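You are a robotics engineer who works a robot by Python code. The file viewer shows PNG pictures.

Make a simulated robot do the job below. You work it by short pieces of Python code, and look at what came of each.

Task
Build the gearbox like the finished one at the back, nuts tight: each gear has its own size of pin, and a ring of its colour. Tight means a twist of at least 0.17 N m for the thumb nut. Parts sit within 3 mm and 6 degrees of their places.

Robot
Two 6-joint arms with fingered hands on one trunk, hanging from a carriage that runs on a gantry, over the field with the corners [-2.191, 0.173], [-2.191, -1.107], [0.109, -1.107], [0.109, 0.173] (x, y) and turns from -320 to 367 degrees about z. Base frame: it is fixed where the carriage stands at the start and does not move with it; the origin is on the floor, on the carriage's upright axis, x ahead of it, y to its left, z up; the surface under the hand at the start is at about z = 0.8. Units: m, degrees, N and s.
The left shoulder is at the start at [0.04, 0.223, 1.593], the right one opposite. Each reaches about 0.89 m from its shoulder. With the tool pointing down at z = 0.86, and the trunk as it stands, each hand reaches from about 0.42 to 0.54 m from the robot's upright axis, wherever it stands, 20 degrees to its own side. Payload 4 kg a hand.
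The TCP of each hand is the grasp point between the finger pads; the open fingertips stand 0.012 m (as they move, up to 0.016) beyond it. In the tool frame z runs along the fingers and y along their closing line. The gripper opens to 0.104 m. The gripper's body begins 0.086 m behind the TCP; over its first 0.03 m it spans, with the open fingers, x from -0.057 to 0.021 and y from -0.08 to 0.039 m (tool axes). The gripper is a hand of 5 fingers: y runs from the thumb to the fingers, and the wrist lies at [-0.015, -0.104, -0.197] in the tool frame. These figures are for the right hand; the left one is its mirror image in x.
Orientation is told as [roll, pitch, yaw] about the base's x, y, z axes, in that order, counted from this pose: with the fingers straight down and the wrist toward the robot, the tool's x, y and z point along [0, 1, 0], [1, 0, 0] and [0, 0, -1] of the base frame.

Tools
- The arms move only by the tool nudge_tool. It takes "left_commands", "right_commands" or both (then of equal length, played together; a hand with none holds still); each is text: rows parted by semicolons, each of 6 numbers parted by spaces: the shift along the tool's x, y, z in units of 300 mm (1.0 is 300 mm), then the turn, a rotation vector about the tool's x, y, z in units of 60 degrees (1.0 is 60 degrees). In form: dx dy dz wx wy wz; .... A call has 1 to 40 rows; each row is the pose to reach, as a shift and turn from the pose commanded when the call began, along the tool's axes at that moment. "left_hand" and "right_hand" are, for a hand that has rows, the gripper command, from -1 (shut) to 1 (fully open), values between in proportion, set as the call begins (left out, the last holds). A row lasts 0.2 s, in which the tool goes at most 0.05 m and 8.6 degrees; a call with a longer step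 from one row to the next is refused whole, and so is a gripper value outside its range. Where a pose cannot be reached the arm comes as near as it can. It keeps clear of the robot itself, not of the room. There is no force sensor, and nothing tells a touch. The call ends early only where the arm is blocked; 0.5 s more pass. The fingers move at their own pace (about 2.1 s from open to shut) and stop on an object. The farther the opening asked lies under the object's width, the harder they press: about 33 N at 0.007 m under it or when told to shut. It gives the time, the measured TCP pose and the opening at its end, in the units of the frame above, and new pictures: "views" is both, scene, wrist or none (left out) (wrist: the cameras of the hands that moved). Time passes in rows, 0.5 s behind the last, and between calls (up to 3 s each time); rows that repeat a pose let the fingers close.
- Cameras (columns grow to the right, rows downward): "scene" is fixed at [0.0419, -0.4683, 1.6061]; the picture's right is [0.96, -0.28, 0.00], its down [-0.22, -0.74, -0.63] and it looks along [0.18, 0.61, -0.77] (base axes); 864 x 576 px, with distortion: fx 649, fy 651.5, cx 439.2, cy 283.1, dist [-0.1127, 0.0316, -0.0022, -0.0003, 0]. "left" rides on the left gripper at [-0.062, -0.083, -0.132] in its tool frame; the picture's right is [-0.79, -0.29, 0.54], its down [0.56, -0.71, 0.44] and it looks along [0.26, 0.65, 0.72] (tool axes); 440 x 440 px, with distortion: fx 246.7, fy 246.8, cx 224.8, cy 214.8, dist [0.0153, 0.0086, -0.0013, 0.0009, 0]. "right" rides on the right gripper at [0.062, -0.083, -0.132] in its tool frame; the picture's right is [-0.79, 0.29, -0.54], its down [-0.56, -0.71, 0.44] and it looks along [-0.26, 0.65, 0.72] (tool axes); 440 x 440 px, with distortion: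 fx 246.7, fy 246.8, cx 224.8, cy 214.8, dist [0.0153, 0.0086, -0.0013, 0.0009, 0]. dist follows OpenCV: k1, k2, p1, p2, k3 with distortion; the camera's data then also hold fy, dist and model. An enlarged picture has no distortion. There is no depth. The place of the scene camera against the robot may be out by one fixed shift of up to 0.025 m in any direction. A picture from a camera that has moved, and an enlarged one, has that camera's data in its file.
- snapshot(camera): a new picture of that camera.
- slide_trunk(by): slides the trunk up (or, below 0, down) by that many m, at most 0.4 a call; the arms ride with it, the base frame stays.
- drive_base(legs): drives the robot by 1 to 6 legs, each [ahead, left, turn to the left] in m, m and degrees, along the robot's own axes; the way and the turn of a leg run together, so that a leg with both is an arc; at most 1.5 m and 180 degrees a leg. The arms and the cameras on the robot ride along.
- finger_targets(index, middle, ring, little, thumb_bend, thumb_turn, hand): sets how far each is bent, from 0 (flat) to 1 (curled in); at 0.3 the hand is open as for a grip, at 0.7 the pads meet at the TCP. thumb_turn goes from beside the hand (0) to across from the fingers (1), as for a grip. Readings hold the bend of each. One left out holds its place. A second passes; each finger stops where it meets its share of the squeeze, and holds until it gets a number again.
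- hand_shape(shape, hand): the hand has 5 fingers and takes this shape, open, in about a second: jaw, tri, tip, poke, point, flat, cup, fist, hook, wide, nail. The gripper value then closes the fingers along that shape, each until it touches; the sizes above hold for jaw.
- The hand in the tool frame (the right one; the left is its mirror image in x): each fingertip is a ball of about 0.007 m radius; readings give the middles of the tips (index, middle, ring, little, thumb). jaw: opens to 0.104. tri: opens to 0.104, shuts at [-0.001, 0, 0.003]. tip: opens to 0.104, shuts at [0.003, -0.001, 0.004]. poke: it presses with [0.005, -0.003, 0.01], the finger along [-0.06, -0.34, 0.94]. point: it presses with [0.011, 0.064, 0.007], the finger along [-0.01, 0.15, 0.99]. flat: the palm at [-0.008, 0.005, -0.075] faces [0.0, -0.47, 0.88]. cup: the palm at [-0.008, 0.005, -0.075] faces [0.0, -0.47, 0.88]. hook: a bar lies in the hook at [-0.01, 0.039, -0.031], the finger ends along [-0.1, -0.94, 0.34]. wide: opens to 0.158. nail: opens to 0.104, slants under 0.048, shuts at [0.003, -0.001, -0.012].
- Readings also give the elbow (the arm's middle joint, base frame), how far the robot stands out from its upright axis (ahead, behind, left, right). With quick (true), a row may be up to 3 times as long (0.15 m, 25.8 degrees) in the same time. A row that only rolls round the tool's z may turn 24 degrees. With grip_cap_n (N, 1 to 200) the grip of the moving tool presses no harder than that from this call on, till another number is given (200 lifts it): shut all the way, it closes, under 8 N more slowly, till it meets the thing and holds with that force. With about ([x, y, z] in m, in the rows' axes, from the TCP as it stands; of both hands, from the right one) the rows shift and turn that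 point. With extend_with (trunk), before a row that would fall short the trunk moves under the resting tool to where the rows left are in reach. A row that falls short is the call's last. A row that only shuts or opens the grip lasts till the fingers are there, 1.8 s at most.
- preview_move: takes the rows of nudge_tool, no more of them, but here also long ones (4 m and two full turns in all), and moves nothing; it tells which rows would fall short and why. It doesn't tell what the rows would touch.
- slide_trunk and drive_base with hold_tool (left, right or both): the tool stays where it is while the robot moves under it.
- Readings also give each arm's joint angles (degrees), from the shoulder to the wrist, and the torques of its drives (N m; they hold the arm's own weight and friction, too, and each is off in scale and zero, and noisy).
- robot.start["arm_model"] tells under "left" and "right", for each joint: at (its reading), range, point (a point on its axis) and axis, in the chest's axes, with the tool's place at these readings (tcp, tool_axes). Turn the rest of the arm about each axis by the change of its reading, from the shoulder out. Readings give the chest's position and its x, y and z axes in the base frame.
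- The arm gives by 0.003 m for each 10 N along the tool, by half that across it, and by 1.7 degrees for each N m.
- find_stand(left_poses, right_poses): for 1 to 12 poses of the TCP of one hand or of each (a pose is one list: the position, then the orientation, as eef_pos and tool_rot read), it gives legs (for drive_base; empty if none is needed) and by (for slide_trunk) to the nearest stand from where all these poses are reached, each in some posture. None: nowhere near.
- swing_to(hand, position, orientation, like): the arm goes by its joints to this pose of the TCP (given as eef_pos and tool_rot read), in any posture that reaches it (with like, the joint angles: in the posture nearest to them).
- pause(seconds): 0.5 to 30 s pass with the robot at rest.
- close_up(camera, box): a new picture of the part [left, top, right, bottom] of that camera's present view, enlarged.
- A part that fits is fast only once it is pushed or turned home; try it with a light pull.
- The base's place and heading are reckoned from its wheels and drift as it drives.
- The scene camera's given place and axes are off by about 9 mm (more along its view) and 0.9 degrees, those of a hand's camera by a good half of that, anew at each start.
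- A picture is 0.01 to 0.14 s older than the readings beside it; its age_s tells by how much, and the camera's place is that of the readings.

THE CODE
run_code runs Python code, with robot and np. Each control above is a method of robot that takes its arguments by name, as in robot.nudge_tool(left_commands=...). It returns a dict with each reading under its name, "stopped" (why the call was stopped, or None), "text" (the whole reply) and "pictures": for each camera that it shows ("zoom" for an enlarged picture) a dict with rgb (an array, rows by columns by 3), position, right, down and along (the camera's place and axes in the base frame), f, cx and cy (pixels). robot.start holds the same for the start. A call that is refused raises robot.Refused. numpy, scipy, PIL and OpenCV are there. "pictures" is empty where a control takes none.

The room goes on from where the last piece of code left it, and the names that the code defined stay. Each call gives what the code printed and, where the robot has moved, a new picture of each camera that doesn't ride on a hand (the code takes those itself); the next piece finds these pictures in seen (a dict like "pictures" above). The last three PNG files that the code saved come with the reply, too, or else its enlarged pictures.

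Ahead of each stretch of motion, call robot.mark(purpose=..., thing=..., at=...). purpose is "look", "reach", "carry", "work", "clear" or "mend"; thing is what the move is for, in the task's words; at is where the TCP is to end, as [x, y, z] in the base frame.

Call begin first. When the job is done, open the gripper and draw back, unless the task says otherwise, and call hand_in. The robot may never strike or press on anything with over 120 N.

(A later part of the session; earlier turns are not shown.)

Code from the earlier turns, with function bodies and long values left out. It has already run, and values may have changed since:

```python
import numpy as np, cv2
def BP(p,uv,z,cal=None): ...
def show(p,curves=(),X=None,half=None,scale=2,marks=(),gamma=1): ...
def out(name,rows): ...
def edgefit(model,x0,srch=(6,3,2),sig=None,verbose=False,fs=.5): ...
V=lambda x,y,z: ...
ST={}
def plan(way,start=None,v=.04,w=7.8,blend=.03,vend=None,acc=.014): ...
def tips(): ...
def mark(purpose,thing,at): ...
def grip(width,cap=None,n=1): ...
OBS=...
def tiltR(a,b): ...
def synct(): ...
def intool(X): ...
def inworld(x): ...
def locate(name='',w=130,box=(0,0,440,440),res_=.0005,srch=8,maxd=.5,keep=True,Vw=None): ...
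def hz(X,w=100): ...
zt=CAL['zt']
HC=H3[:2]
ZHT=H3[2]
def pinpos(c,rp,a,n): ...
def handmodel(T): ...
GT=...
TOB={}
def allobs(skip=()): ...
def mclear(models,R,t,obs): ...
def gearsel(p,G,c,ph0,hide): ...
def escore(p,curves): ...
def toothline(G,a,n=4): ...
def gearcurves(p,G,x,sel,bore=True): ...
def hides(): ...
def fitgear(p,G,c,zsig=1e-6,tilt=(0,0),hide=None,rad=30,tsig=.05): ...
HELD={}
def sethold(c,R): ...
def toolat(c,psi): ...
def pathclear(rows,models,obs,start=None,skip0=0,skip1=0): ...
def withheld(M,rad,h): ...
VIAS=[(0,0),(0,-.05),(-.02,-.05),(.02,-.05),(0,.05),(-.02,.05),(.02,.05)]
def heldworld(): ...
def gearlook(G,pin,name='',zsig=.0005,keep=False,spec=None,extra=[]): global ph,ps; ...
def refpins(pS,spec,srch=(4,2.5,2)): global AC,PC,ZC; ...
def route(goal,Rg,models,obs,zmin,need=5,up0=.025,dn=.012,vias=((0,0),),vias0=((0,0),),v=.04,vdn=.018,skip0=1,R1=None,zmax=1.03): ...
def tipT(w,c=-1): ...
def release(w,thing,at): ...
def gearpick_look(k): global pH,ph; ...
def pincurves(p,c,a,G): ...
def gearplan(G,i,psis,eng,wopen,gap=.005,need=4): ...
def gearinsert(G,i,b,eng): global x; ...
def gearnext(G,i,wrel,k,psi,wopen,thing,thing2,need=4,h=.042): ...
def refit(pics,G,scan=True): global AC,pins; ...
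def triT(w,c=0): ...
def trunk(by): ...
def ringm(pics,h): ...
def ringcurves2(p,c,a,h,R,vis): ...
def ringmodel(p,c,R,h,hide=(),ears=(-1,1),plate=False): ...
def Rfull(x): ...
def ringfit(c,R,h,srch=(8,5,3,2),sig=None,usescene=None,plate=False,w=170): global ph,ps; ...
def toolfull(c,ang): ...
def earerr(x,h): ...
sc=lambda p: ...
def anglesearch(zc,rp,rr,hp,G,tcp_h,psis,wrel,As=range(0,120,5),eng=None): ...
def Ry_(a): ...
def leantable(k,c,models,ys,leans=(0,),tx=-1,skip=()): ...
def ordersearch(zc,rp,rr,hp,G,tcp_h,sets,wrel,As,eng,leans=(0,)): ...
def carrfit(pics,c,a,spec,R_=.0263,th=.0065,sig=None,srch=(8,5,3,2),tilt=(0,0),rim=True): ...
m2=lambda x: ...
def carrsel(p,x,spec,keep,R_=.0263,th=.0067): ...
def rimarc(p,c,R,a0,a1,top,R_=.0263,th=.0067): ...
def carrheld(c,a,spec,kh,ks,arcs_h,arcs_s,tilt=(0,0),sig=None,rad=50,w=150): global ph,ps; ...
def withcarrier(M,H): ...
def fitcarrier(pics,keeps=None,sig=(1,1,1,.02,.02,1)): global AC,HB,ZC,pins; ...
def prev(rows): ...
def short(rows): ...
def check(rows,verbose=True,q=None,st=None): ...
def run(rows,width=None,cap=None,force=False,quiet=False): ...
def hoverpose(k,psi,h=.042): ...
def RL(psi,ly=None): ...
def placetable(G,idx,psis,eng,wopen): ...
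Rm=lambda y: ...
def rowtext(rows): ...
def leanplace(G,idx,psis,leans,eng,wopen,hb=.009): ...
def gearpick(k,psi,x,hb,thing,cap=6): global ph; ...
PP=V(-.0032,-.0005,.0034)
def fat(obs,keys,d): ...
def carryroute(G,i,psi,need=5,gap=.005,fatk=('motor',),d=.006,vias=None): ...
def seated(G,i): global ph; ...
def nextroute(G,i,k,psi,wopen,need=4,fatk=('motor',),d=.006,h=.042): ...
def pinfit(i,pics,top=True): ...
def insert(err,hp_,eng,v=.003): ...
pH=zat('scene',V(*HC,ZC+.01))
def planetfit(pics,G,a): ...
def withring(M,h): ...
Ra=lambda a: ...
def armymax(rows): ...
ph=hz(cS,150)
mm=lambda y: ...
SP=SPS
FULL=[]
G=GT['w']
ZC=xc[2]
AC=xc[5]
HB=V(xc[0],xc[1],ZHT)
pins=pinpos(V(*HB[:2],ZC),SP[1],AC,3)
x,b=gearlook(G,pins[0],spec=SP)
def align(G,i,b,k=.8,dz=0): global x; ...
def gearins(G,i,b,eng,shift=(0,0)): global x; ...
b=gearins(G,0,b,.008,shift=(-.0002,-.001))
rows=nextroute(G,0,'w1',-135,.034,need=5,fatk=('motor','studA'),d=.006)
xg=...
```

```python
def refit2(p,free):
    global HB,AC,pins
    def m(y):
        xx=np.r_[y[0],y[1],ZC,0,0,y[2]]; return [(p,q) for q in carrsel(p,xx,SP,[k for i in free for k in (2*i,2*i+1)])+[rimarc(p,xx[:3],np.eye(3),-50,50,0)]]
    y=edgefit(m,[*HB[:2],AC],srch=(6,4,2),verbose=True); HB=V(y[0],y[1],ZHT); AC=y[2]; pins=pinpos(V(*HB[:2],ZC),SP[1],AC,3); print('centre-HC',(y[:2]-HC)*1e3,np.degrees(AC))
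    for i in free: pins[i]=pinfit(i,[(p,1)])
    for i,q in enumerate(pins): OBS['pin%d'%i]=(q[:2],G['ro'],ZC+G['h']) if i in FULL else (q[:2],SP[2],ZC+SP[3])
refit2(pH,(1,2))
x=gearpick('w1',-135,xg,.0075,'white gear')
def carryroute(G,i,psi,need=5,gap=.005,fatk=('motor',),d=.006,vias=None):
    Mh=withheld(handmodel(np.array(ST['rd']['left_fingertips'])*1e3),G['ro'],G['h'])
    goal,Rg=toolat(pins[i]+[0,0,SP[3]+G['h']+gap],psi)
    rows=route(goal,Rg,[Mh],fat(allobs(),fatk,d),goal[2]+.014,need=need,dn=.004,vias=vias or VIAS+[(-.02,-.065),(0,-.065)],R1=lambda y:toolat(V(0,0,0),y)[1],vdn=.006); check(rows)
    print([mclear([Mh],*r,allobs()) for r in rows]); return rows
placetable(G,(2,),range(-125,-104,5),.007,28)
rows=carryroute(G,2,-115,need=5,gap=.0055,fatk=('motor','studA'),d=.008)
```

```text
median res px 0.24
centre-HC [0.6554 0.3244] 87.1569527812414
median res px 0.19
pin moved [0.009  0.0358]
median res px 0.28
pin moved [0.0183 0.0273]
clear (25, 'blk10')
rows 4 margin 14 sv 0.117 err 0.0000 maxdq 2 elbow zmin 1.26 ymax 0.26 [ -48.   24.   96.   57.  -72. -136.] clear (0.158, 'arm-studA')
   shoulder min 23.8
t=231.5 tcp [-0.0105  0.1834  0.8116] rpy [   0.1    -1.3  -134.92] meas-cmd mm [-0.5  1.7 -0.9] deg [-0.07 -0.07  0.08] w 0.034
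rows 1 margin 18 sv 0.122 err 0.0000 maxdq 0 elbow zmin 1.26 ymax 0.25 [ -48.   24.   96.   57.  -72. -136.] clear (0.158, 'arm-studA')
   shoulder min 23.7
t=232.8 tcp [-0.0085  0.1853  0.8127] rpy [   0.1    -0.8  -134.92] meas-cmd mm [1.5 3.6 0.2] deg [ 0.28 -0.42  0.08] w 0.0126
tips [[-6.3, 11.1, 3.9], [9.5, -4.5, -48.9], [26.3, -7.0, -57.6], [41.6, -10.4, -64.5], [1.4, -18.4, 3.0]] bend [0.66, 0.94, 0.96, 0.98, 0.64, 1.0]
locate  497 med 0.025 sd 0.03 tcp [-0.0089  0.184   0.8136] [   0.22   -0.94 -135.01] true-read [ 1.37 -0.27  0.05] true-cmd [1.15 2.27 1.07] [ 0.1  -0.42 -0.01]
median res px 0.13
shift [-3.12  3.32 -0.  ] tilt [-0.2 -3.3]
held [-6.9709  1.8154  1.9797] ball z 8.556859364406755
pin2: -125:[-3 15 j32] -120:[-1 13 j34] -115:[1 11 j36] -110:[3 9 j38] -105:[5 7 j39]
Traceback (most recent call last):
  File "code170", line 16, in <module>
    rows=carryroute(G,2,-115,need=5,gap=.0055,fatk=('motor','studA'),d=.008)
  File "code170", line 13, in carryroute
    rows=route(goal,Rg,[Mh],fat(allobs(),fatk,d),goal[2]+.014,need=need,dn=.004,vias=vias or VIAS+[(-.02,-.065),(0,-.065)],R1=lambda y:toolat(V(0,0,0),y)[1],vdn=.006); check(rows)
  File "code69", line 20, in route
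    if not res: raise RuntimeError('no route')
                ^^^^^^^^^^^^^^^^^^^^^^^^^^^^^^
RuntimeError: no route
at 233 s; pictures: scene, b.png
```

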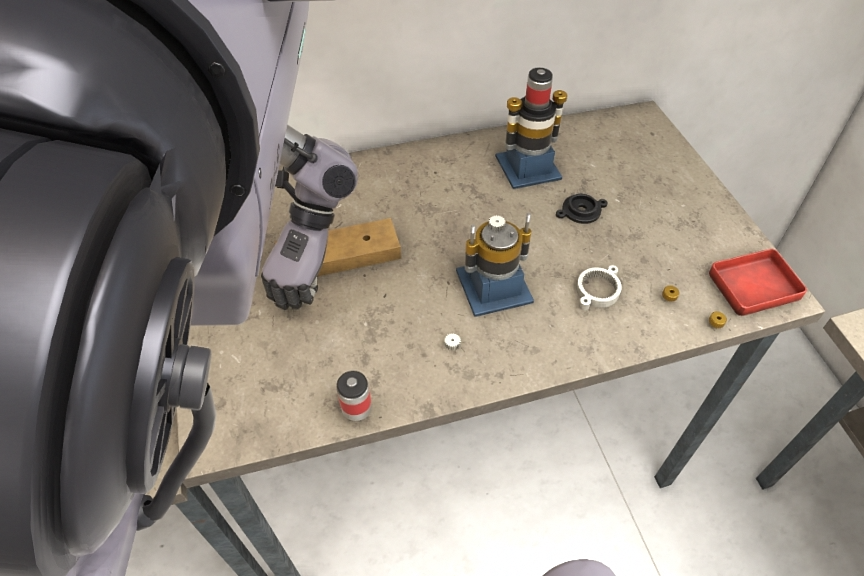

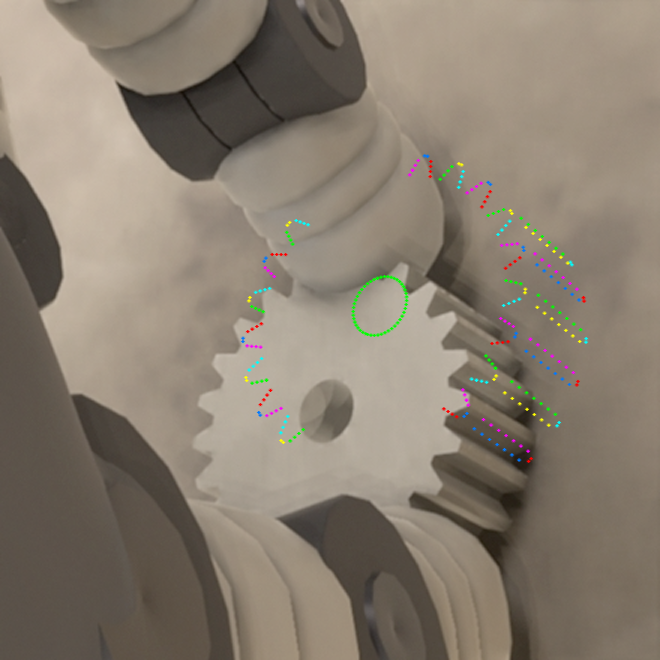

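```python
c=BP(ph,np.array([327,410])/1.5,zt+.010); ph=hz(c,74); x,cv=fitgear(ph,G,c,zsig=1,rad=12); print('shift',(x[:3]-xg[:3])*1e3,np.degrees(x[3:5]))
sethold(x[:3],tiltR(*x[3:5])); print('held',HELD['c']*1e3, 'mid tips',np.mean(np.array(ST['rd']['left_fingertips'])[[0,4]],0)*1e3)
out('b.png',[[show(ph,cv,scale=1.5,gamma=.7)]])
placetable(G,(2,),range(-125,-104,5),.007,28)
```

```text
median res px 0.25
shift [ 5.5483  2.0809 -0.0697] [ 0.0819 -0.82  ]
held [ 0.0321 -3.4359  1.9911] mid tips [-2.45 -3.65  3.45]
pin2: -125:[3 7 j34] -120:[5 6 j35] -115:[7 4 j37] -110:[9 3 j39] -105:[11 1 j40]
at 233 s; pictures: b.png
```

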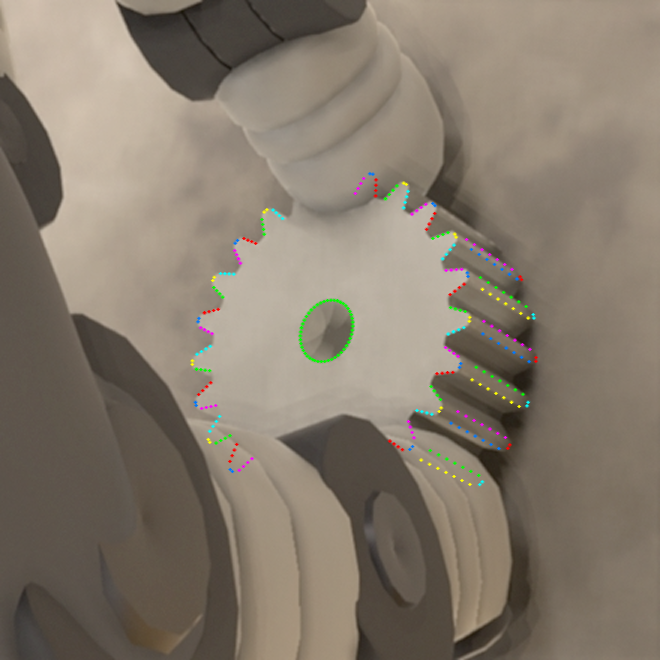

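```python
synct(); R,t=ST['cmd']; goal,Rg=toolat(pins[2]+[0,0,.012],-120); mark('carry','white gear',goal)
run(plan([(t+[0,0,.012],R,.006)])); tips(); locate('',keep=False); c,tl=heldworld(); ph=hz(c,74); x,cv=fitgear(ph,G,c,zsig=1,rad=20)
print('held',intool(x[:3])*1e3,np.degrees(x[3:5]),'height',(x[2]-zt-.01)*1e3); out('b.png',[[show(ph,cv,scale=1.5,gamma=.7)]])
```

```text
rows 3 margin 16 sv 0.119 err 0.0000 maxdq 1 elbow zmin 1.27 ymax 0.26 [ -50.   25.  100.   58.  -71. -134.] clear (0.161, 'arm-studA')
   shoulder min 24.6
t=233.9 tcp [-0.0096  0.1836  0.8226] rpy [   0.     -1.3  -134.92] meas-cmd mm [-0.8 -0.4 -3. ] deg [-0.1   0.42  0.09] w 0.0125
tips [[-6.6, 12.2, 3.6], [10.1, -3.7, -54.5], [26.8, -6.4, -62.5], [42.4, -7.9, -66.6], [1.4, -18.4, 3.0]] bend [0.66, 0.97, 1.0, 1.0, 0.64, 1.0]
locate  538 med 0.026 sd 0.03 tcp [-0.0095  0.1827  0.8238] [   0.21   -1.27 -134.97] true-read [ 1.86  0.22 -0.85] true-cmd [-0.67 -1.23 -1.83] [-0.23  0.25  0.05]
median res px 0.21
held [ 0.363  -2.6859  1.8146] [ 0.2079 -0.7848] height 10.269706997959602
at 234 s; pictures: scene, b.png
```

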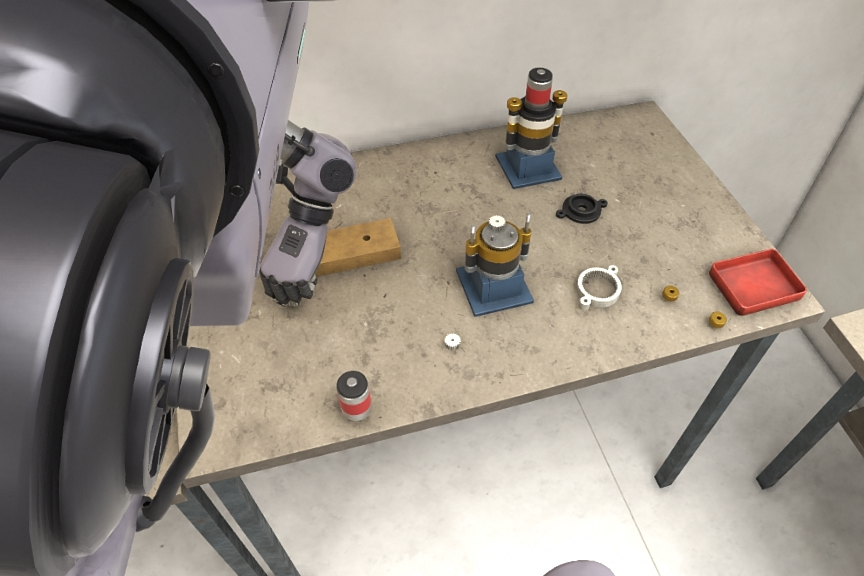

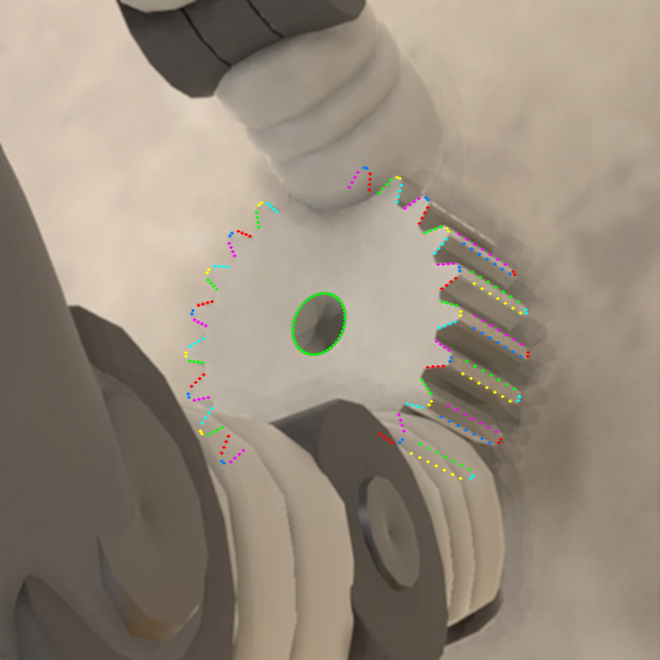

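```python
sethold(x[:3],tiltR(*x[3:5])); synct(); placetable(G,(2,),range(-125,-104,5),.007,28)
rows=carryroute(G,2,-118,need=5,gap=.0055,fatk=('motor','studA'),d=.008)
run(rows); tips(); x,b=gearlook(G,pins[2],spec=SP)
```

```text
pin2: -125:[3 7 j34] -120:[6 5 j36] -115:[8 4 j37] -110:[10 2 j39] -105:[12 1 j40]
route z 0.965 ((0, 0), (-0.02, -0.065)) clear (7, 'studB', 15) rows 16
rows 16 margin 5 sv 0.055 err 0.0000 maxdq 9 elbow zmin 1.19 ymax 0.37 [-11.  36. 102.  74. -93. -96.] clear (0.088, 'wrist-studB')
   shoulder min 26.3
[(33, 'blk10'), (43, 'blk10'), (61, 'blk20'), (87, 'blk20'), (99, ''), (99, ''), (99, ''), (77, 'studA'), (45, 'studA'), (23, 'studA'), (33, 'studA'), (37, 'disc'), (21, 'studB'), (10, 'studB'), (8, 'studB'), (7, 'studB')]
rows 16 margin 5 sv 0.055 err 0.0000 maxdq 9 elbow zmin 1.19 ymax 0.37 [-11.  36. 102.  74. -93. -96.] clear (0.088, 'wrist-studB')
   shoulder min 26.3
t=237.5 tcp [0.3214 0.122  0.9507] rpy [  -0.2    -1.7  -117.92] meas-cmd mm [-0.2  2.2 -0.2] deg [ 0.24 -0.13  0.07] w 0.013
tips [[-6.6, 12.2, 3.6], [9.5, -3.2, -53.8], [27.0, -4.9, -62.0], [41.6, -7.4, -67.8], [-0.2, -17.9, 3.5]] bend [0.66, 0.98, 1.0, 1.0, 0.64, 1.0]
locate  604 med 0.034 sd 0.04 tcp [0.321  0.12   0.9512] [  -0.1    -1.84 -117.95] true-read [0.62 0.07 0.65] true-cmd [-0.56  0.2   0.31] [ 0.07 -0.15  0.05]
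median res px 0.20
in tool [ 0.45 -2.57  2.09] was [ 0.36 -2.69  1.81] tilt [0.6 0.2] bottom-pin base mm [-0.56  0.15 15.25]
at 237 s; pictures: scene, a.png
```

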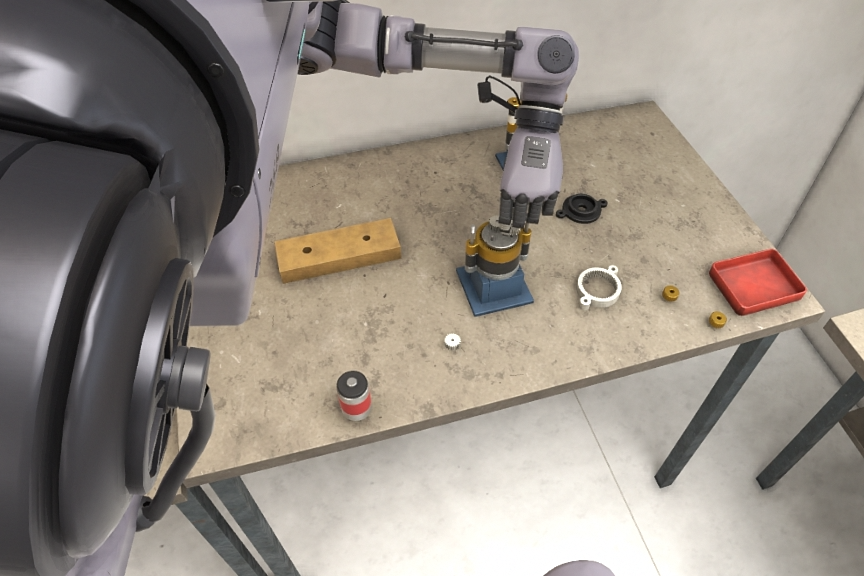

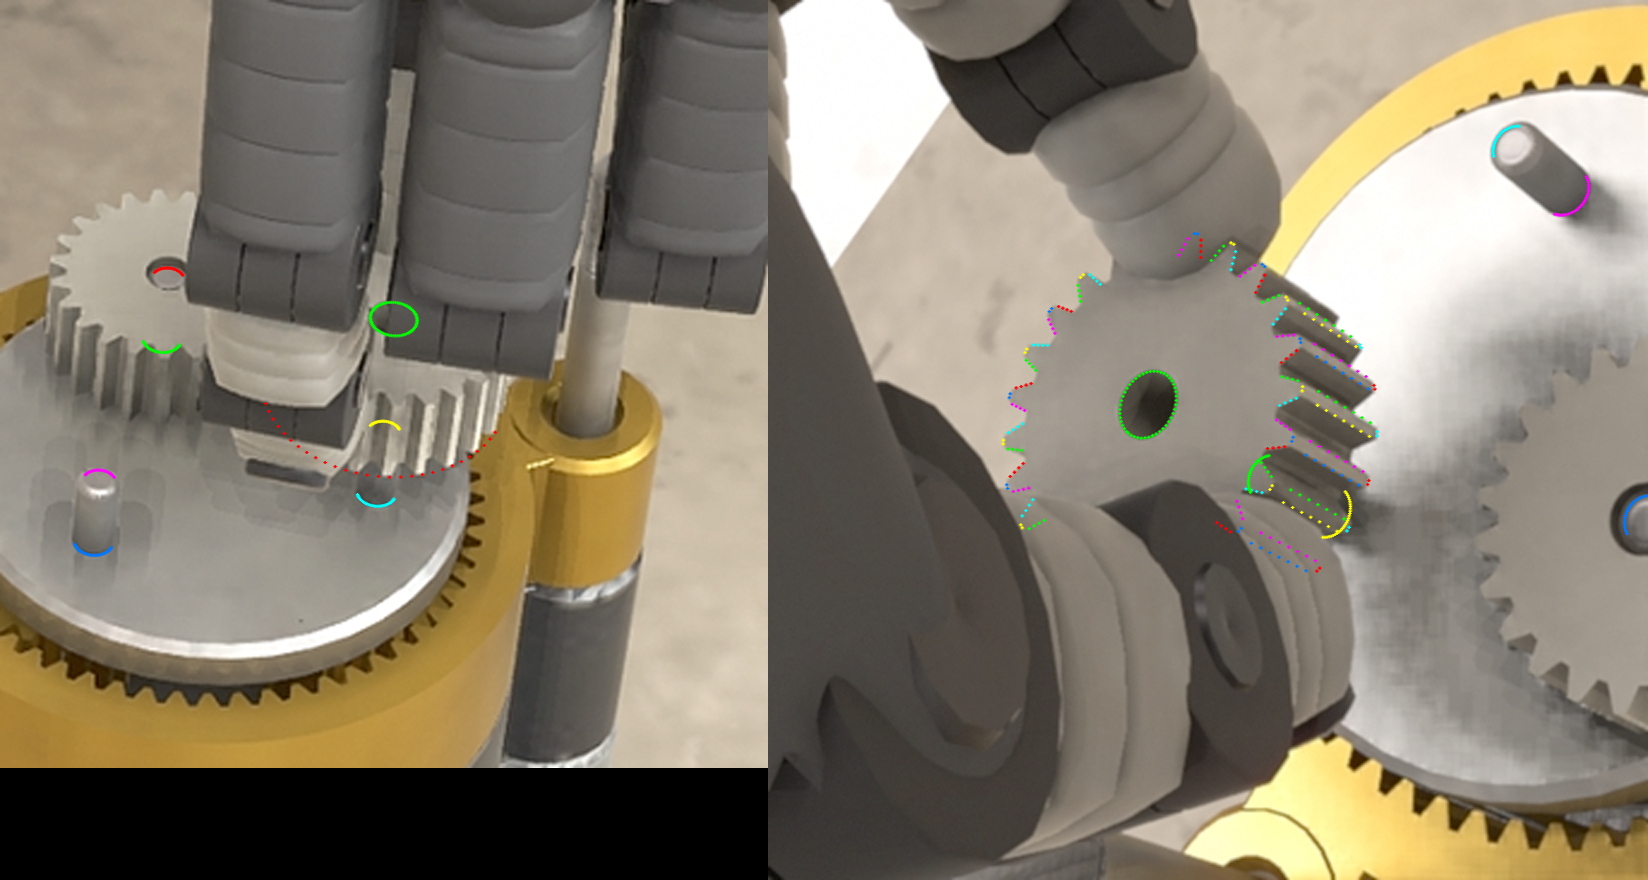

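```python
b=gearins(G,2,b,.0075,shift=(-.0006,.0001))
```

```text
rows 7 margin 22 sv 0.104 err 0.0000 maxdq 0 elbow zmin 1.21 ymax 0.26 [-11.  34. 100.  72. -93. -98.] clear (0.075, 'wrist-studB')
   shoulder min 34.1
t=239.3 tcp [0.3205 0.1212 0.9363] rpy [  -0.2    -1.7  -117.92] meas-cmd mm [-0.5  1.2 -1.9] deg [0.17 0.02 0.03] w 0.013
tips [[-6.6, 12.2, 3.6], [9.5, -3.2, -53.8], [27.0, -4.9, -62.0], [41.6, -7.4, -67.8], [0.5, -19.0, 3.4]] bend [0.66, 0.98, 1.0, 1.0, 0.64, 1.0]
locate  610 med 0.034 sd 0.04 tcp [0.3211 0.1198 0.9376] [  -0.12   -1.83 -117.94] true-read [ 0.54 -1.13  0.96] true-cmd [ 0.16 -0.15 -0.53] [0.02 0.01 0.02]
median res px 0.18
in tool [ 0.29 -2.89  1.63] was [ 0.45 -2.57  2.09] tilt [ 0.6 -0.2] bottom-pin base mm [-0.37  0.32  2.11]
at 239 s; pictures: scene, a.png
```

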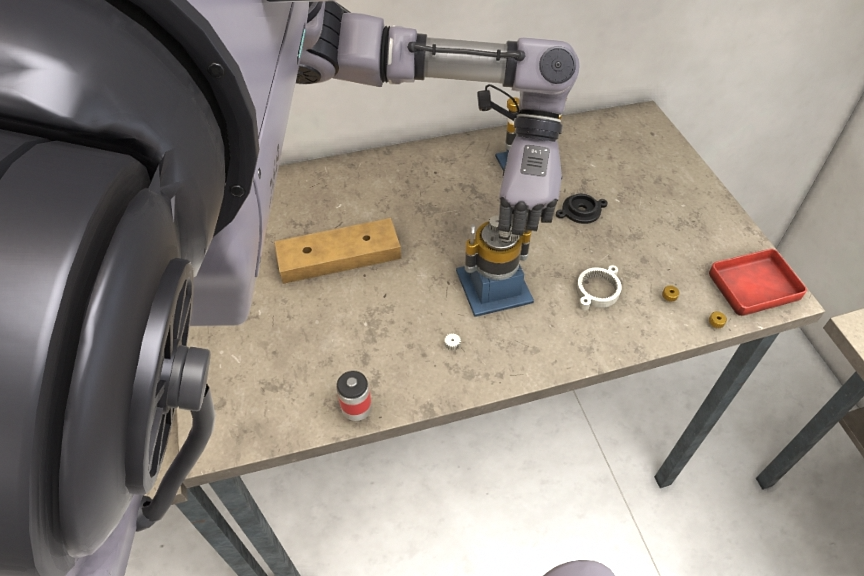

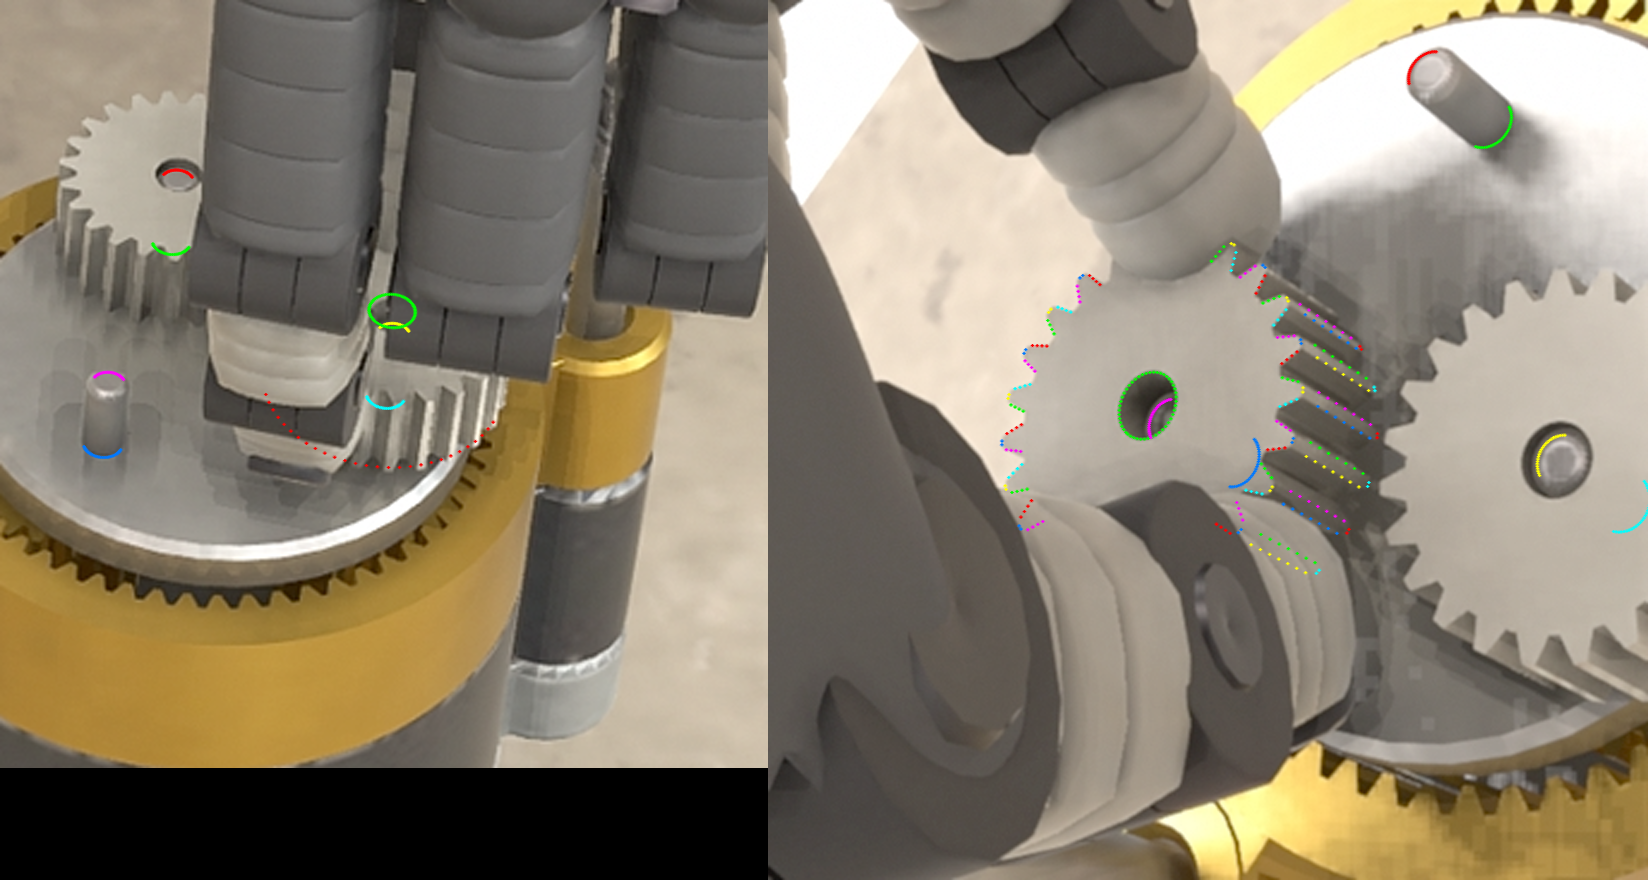

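```python
rows=nextroute(G,2,'w2',-52,.034,need=2,fatk=('motor','studA'),d=.008)
release(.025,'white gear',rows[1][1])
if seated(G,2):
    mark('reach','white gear',rows[-1][1]); run(rows,width=.033); xg=gearpick_look('w2')
```

```text
route z 0.959 ((-0.02, -0.05), (0, 0)) clear (9, 'studB', 1) rows 13
rows 13 margin 20 sv 0.085 err 0.0000 maxdq 8 elbow zmin 1.21 ymax 0.28 [-38.  10. 107.  42. -40. -55.] clear (0.039, 'wrist-studA')
   shoulder min 10.5
[(6, 'pin2'), (11, 'studB'), (14, 'pin2'), (19, 'pin2'), (28, 'disc'), (23, 'studA'), (25, 'studA'), (32, 'studA'), (38, 'studA'), (35, 'housing'), (33, 'studA'), (31, 'w2'), (23, 'w2')]
rows 1 margin 22 sv 0.107 err 0.0000 maxdq 0 elbow zmin 1.21 ymax 0.25 [-11.  34. 100.  72. -93. -98.] clear (0.075, 'wrist-studB')
   shoulder min 34.0
t=240.8 tcp [0.3205 0.1212 0.9363] rpy [  -0.2    -1.7  -117.92] meas-cmd mm [-0.7  1.4 -1.3] deg [0.15 0.01 0.01] w 0.0226
tips [[-6.6, 19.5, 4.8], [10.1, -3.3, -48.5], [26.1, -6.3, -56.5], [42.6, -10.4, -62.2], [-0.5, -21.0, 3.6]] bend [0.6, 0.93, 0.95, 0.97, 0.61, 1.0]
locate  592 med 0.033 sd 0.04 tcp [0.3211 0.1197 0.9369] [  -0.11   -1.79 -117.96] true-read [ 0.45 -1.35  0.22] true-cmd [-0.07 -0.07 -0.68] [ 0.02 -0.03 -0.02]
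median res px 0.21
seated top-pin base [-0.1687 -0.4888  9.2927] [-0.1784 -0.0883]
rows 13 margin 20 sv 0.085 err 0.0000 maxdq 8 elbow zmin 1.21 ymax 0.28 [-38.  10. 107.  42. -40. -55.] clear (0.039, 'wrist-studA')
   shoulder min 10.5
t=243.9 tcp [0.2136 0.0475 0.8439] rpy [ -0.1   -1.   -52.12] meas-cmd mm [-0.1  2.1  0.3] deg [ 0.18  0.26 -0.12] w 0.0279
locate  149 med 0.040 sd 0.13 tcp [0.2139 0.0461 0.8442] [ -0.01  -1.1  -52.01] true-read [-0.7  -0.12  0.86] true-cmd [0.09 0.69 0.58] [ 0.15  0.13 -0.01]
median res px 0.20
w2 moved mm [-0.04  0.1   0.  ] [ 0.  -0.3]
at 244 s; pictures: scene, b.png, a.png
```

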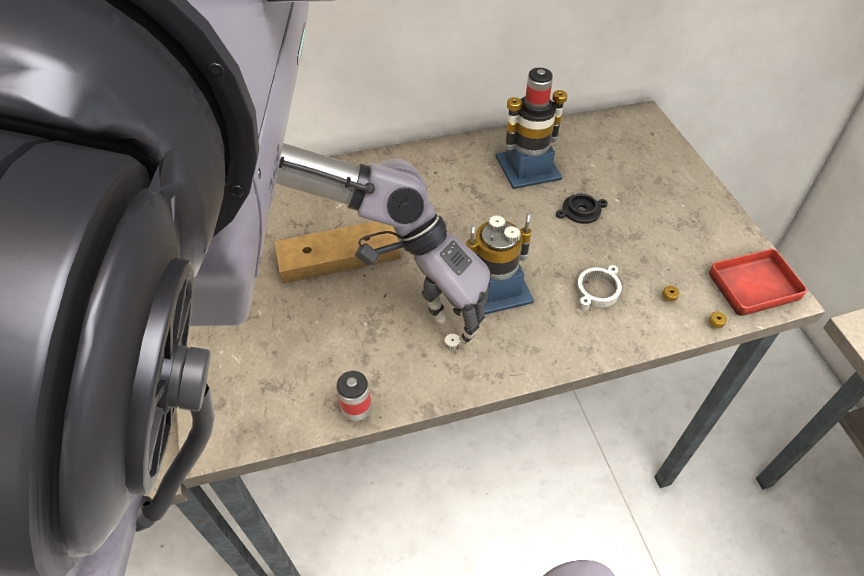

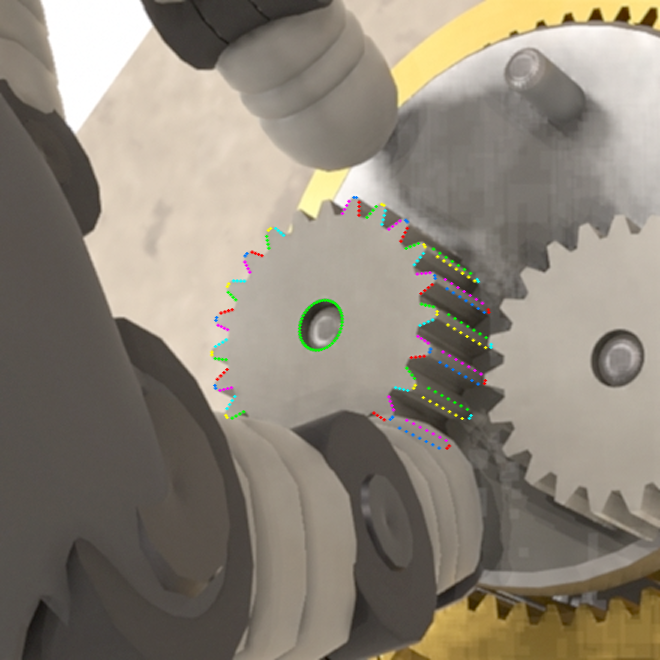

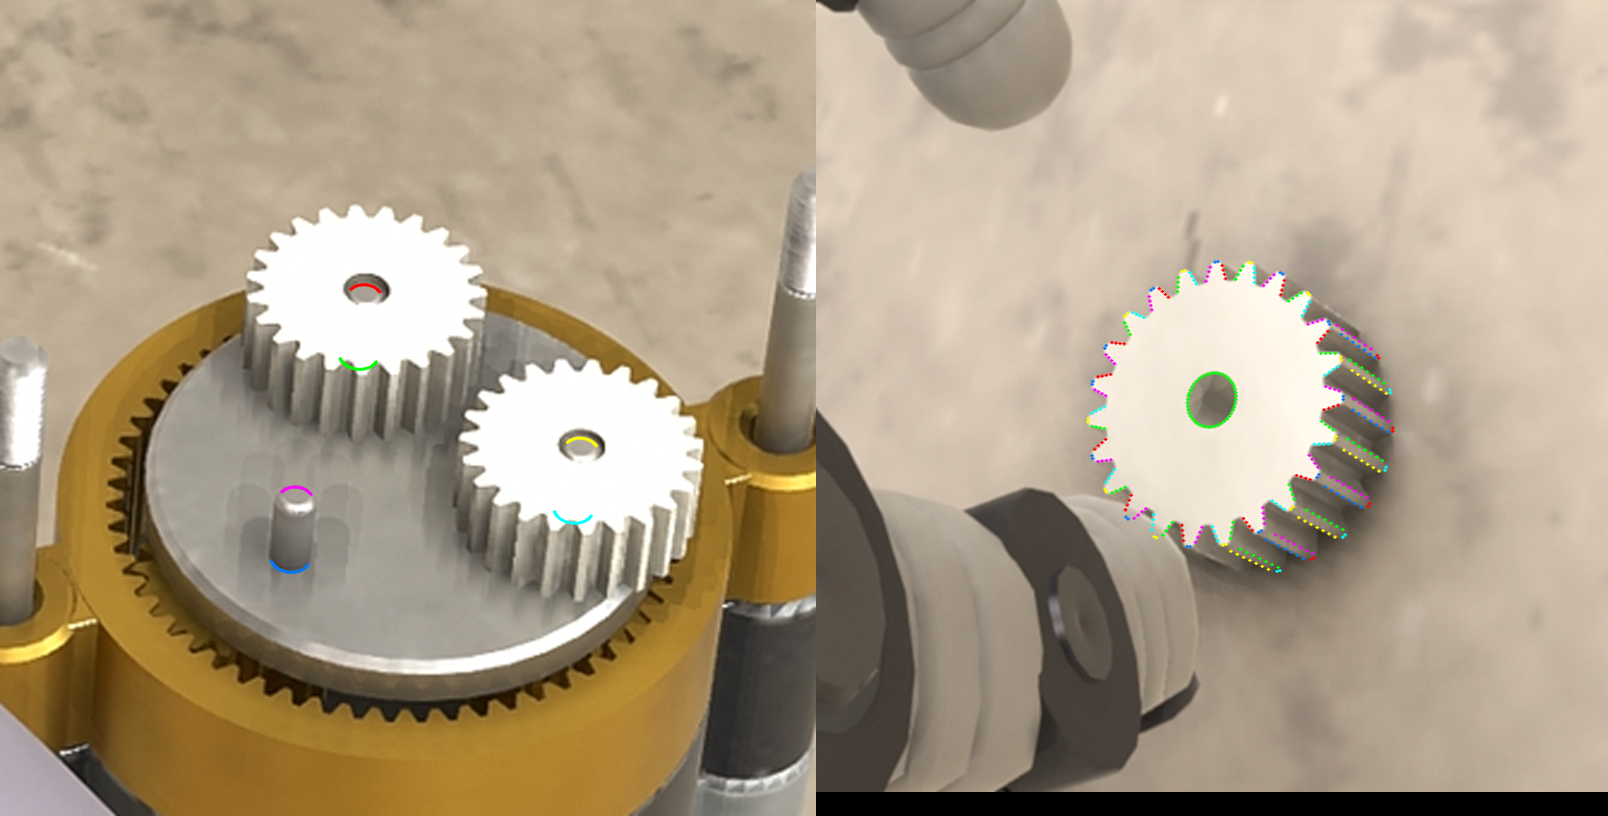

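```python
tips(); refit2(pH,(1,))
def gearpick(k,psi,x,hb,thing,cap=6,width=None):
    global ph
    G=GT[k[0]]; c=x[:3]; synct(); Rg=RL(psi); g=V(c[0],c[1],zt+hb)-Rg@PP
    mark('reach',thing,g); rows=plan([(g+[0,0,.018],Rg,.012),(g,Rg,.008)],blend=.008); run(rows,width=width); tips(); grip(0,cap=cap); T=np.array(ST['rd']['left_fingertips']); tips()
    locate('',keep=False); c1=inworld((T[0]+T[4])/2+[.001,0,0]); c1[2]=c[2]; ph=hz(c1,74); x,cv=fitgear(ph,G,c1); print('shift',np.round((x[:3]-c)*1e3,2),'tilt',np.round(np.degrees(x[3:5]),1))
    sethold(x[:3],tiltR(*x[3:5])); print('held',HELD['c']*1e3,'ball z',(inworld(PP)[2]-zt)*1e3); synct(); TOB.pop(k,None)
    out('b.png',[[show(ph,cv,scale=1.5,gamma=.7)]]); return x
PP=V(-.0038,-.0008,.0034)
x=gearpick('w2',-52,xg,.0078,'white gear',width=.035)
placetable(G,(1,),range(-65,-44,5),.007,27)
```

```text
tips [[-8.3, 23.4, 5.0], [9.7, -2.3, -47.4], [26.1, -6.3, -56.5], [42.6, -10.4, -62.2], [0.0, -24.1, 3.8]] bend [0.57, 0.93, 0.95, 0.96, 0.59, 1.0]
median res px 0.18
centre-HC [0.7136 0.2392] 86.73939999462459
median res px 0.20
pin moved [0.0097 0.0025]
rows 4 margin 29 sv 0.088 err 0.0000 maxdq 2 elbow zmin 1.20 ymax 0.16 [-35.  10. 100.  45. -38. -60.] clear (0.037, 'wrist-earA')
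   shoulder min 9.7
t=245.1 tcp [0.2141 0.046  0.8138] rpy [ -0.2   -0.9  -52.12] meas-cmd mm [0.2 0.6 1. ] deg [ 0.19  0.4  -0.13] w 0.0308
tips [[-7.9, 24.4, 5.5], [9.7, -2.3, -47.4], [26.1, -6.3, -56.5], [42.6, -10.4, -62.2], [-0.5, -24.9, 2.7]] bend [0.57, 0.93, 0.95, 0.96, 0.59, 1.0]
rows 1 margin 31 sv 0.088 err 0.0000 maxdq 0 elbow zmin 1.20 ymax 0.16 [-35.  10. 100.  45. -38. -60.] clear (0.037, 'wrist-earA')
   shoulder min 9.7
t=246.4 tcp [0.2127 0.0463 0.8131] rpy [ -0.2   -0.8  -52.12] meas-cmd mm [-1.2  0.9  0.3] deg [ 0.27  0.47 -0.13] w 0.0159
tips [[-7.5, 12.1, 4.1], [10.3, -3.0, -48.4], [25.6, -7.6, -57.9], [41.6, -9.7, -63.2], [0.9, -19.0, 3.2]] bend [0.66, 0.94, 0.96, 0.97, 0.62, 1.0]
locate  132 med 0.050 sd 0.14 tcp [0.2131 0.0462 0.8137] [ -0.1   -0.83 -52.03] true-read [ 1.21 -0.44  1.79] true-cmd [-0.86  0.73  0.85] [ 0.31  0.36 -0.04]
median res px 0.24
shift [-1.83  3.56  0.  ] tilt [-0.4 -0.3]
held [-2.8151 -3.574   2.0246] ball z 8.666693667624736
pin1: -65:[12 3 j45] -60:[10 5 j44] -55:[8 6 j42] -50:[6 7 j40] -45:[3 6 j38]
at 246 s; pictures: scene, b.png
```

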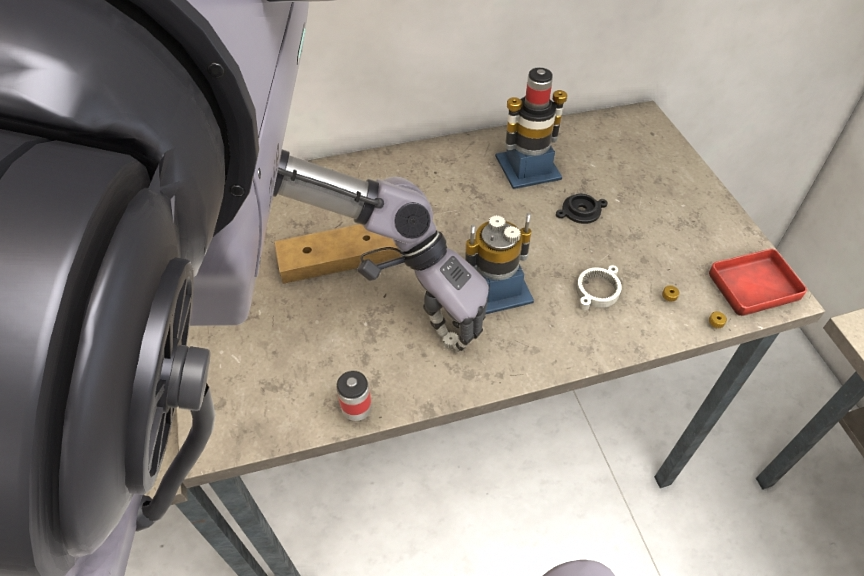

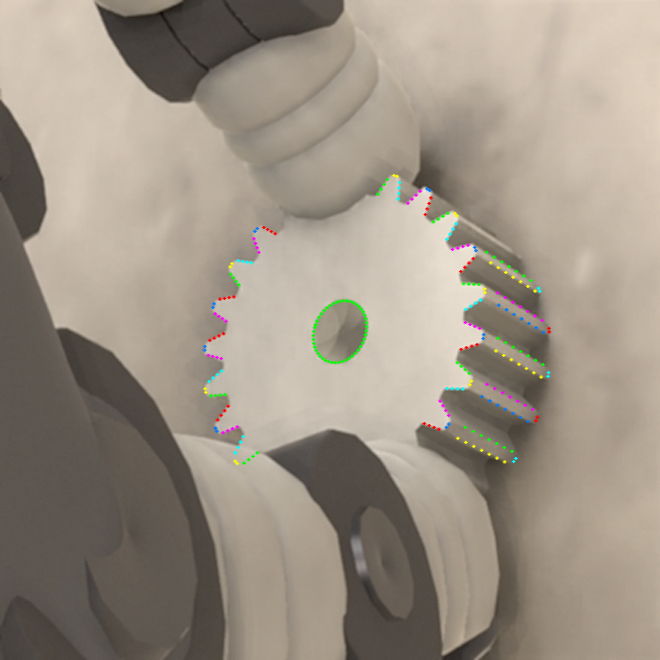

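```python
rows=carryroute(G,1,-55,need=6,gap=.0055,fatk=('motor',),d=.008,vias=VIAS+[(.01,-.05),(.02,-.065)])
mark('carry','white gear',rows[-1][1]-[0,0,.012]); run(rows); tips(); x,b=gearlook(G,pins[1],spec=SP)
```

```text
route z 0.965 ((0, 0), (0, -0.05)) clear (8, 'pin0', 9) rows 10
rows 10 margin 17 sv 0.084 err 0.0000 maxdq 8 elbow zmin 1.20 ymax 0.32 [-40.  41. 119.  52. -41. -33.] clear (0.037, 'wrist-studA')
   shoulder min 9.8
[(26, 'stand5'), (30, 'studA'), (32, 'housing'), (32, 'studA'), (48, 'studA'), (32, 'studA'), (18, 'studA'), (11, 'studA'), (11, 'studA'), (8, 'pin0')]
rows 10 margin 17 sv 0.084 err 0.0000 maxdq 8 elbow zmin 1.20 ymax 0.32 [-40.  41. 119.  52. -41. -33.] clear (0.037, 'wrist-studA')
   shoulder min 9.8
t=248.8 tcp [0.2967 0.1217 0.9498] rpy [ -0.1   -0.8  -54.72] meas-cmd mm [-0.5 -0.4 -1.2] deg [-0.4  -0.26  0.28] w 0.0145
tips [[-7.5, 12.1, 4.1], [9.9, -3.3, -59.6], [27.2, -4.3, -64.7], [42.6, -8.1, -70.5], [1.1, -17.5, 3.0]] bend [0.66, 1.0, 1.0, 1.0, 0.63, 1.0]
locate  420 med 0.027 sd 0.05 tcp [0.2972 0.1226 0.95  ] [  0.04  -0.79 -54.78] true-read [ 0.02 -0.91  0.15] true-cmd [-0.01  0.48 -1.03] [-0.31 -0.37  0.23]
median res px 0.19
in tool [-2.48 -2.95  2.09] was [-2.82 -3.57  2.02] tilt [2.  0.7] bottom-pin base mm [ 0.52  0.49 14.08]
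at 249 s; pictures: scene, a.png
```

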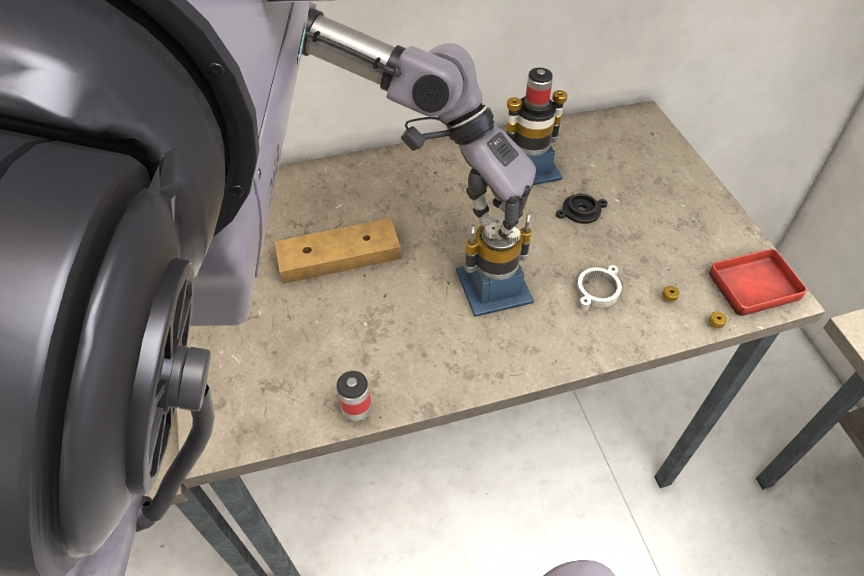

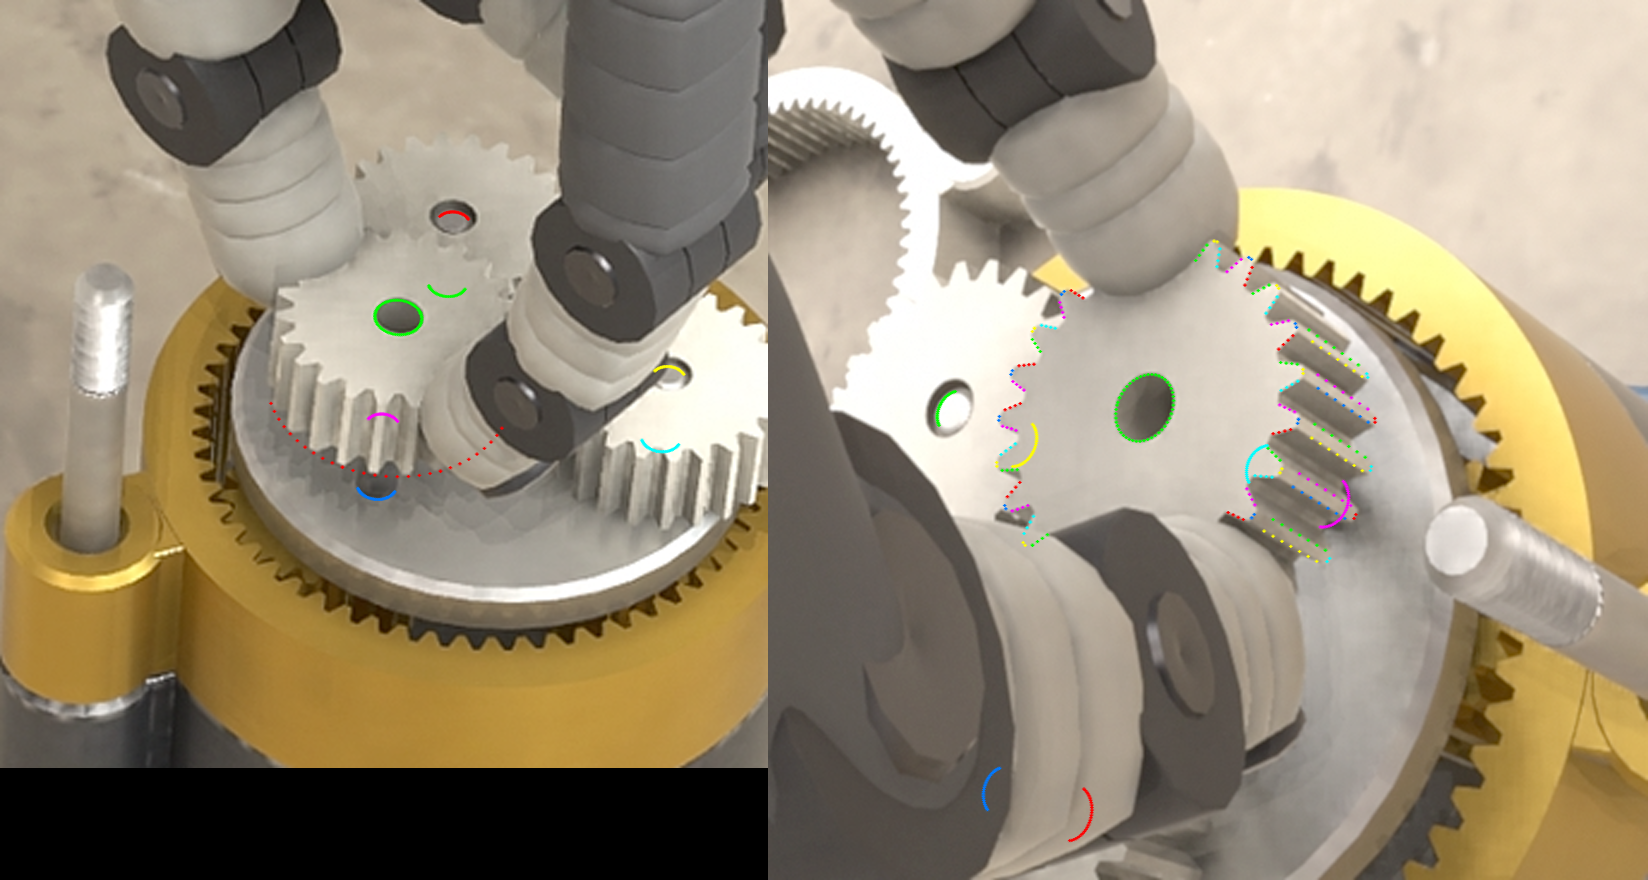

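```python
b=gearins(G,1,b,.0075,shift=(-.0008,-.0003))
```

```text
rows 6 margin 25 sv 0.085 err 0.0000 maxdq 1 elbow zmin 1.27 ymax 0.31 [-39.  39. 117.  52. -41. -36.] clear (0.08, 'wrist-studA')
   shoulder min 38.7
t=250.3 tcp [0.2958 0.1219 0.9384] rpy [ -0.    -0.8  -54.72] meas-cmd mm [-0.1  0.1  0.3] deg [-0.03  0.03  0.05] w 0.0147
tips [[-7.5, 12.1, 4.1], [9.9, -3.3, -59.6], [27.2, -4.3, -64.7], [42.7, -6.7, -68.9], [0.9, -18.6, 2.8]] bend [0.66, 1.0, 1.0, 1.0, 0.63, 1.0]
locate  439 med 0.031 sd 0.05 tcp [0.2958 0.1212 0.9382] [  0.05  -0.79 -54.75] true-read [ 0.53 -0.38  0.9 ] true-cmd [-0.04 -0.6   0.06] [ 0.01 -0.    0.03]
median res px 0.22
in tool [-3.13 -3.47  1.4 ] was [-2.48 -2.95  2.09] tilt [ 3.4 -1.4] bottom-pin base mm [-1.31 -0.61  2.96]
at 250 s; pictures: scene, a.png
```

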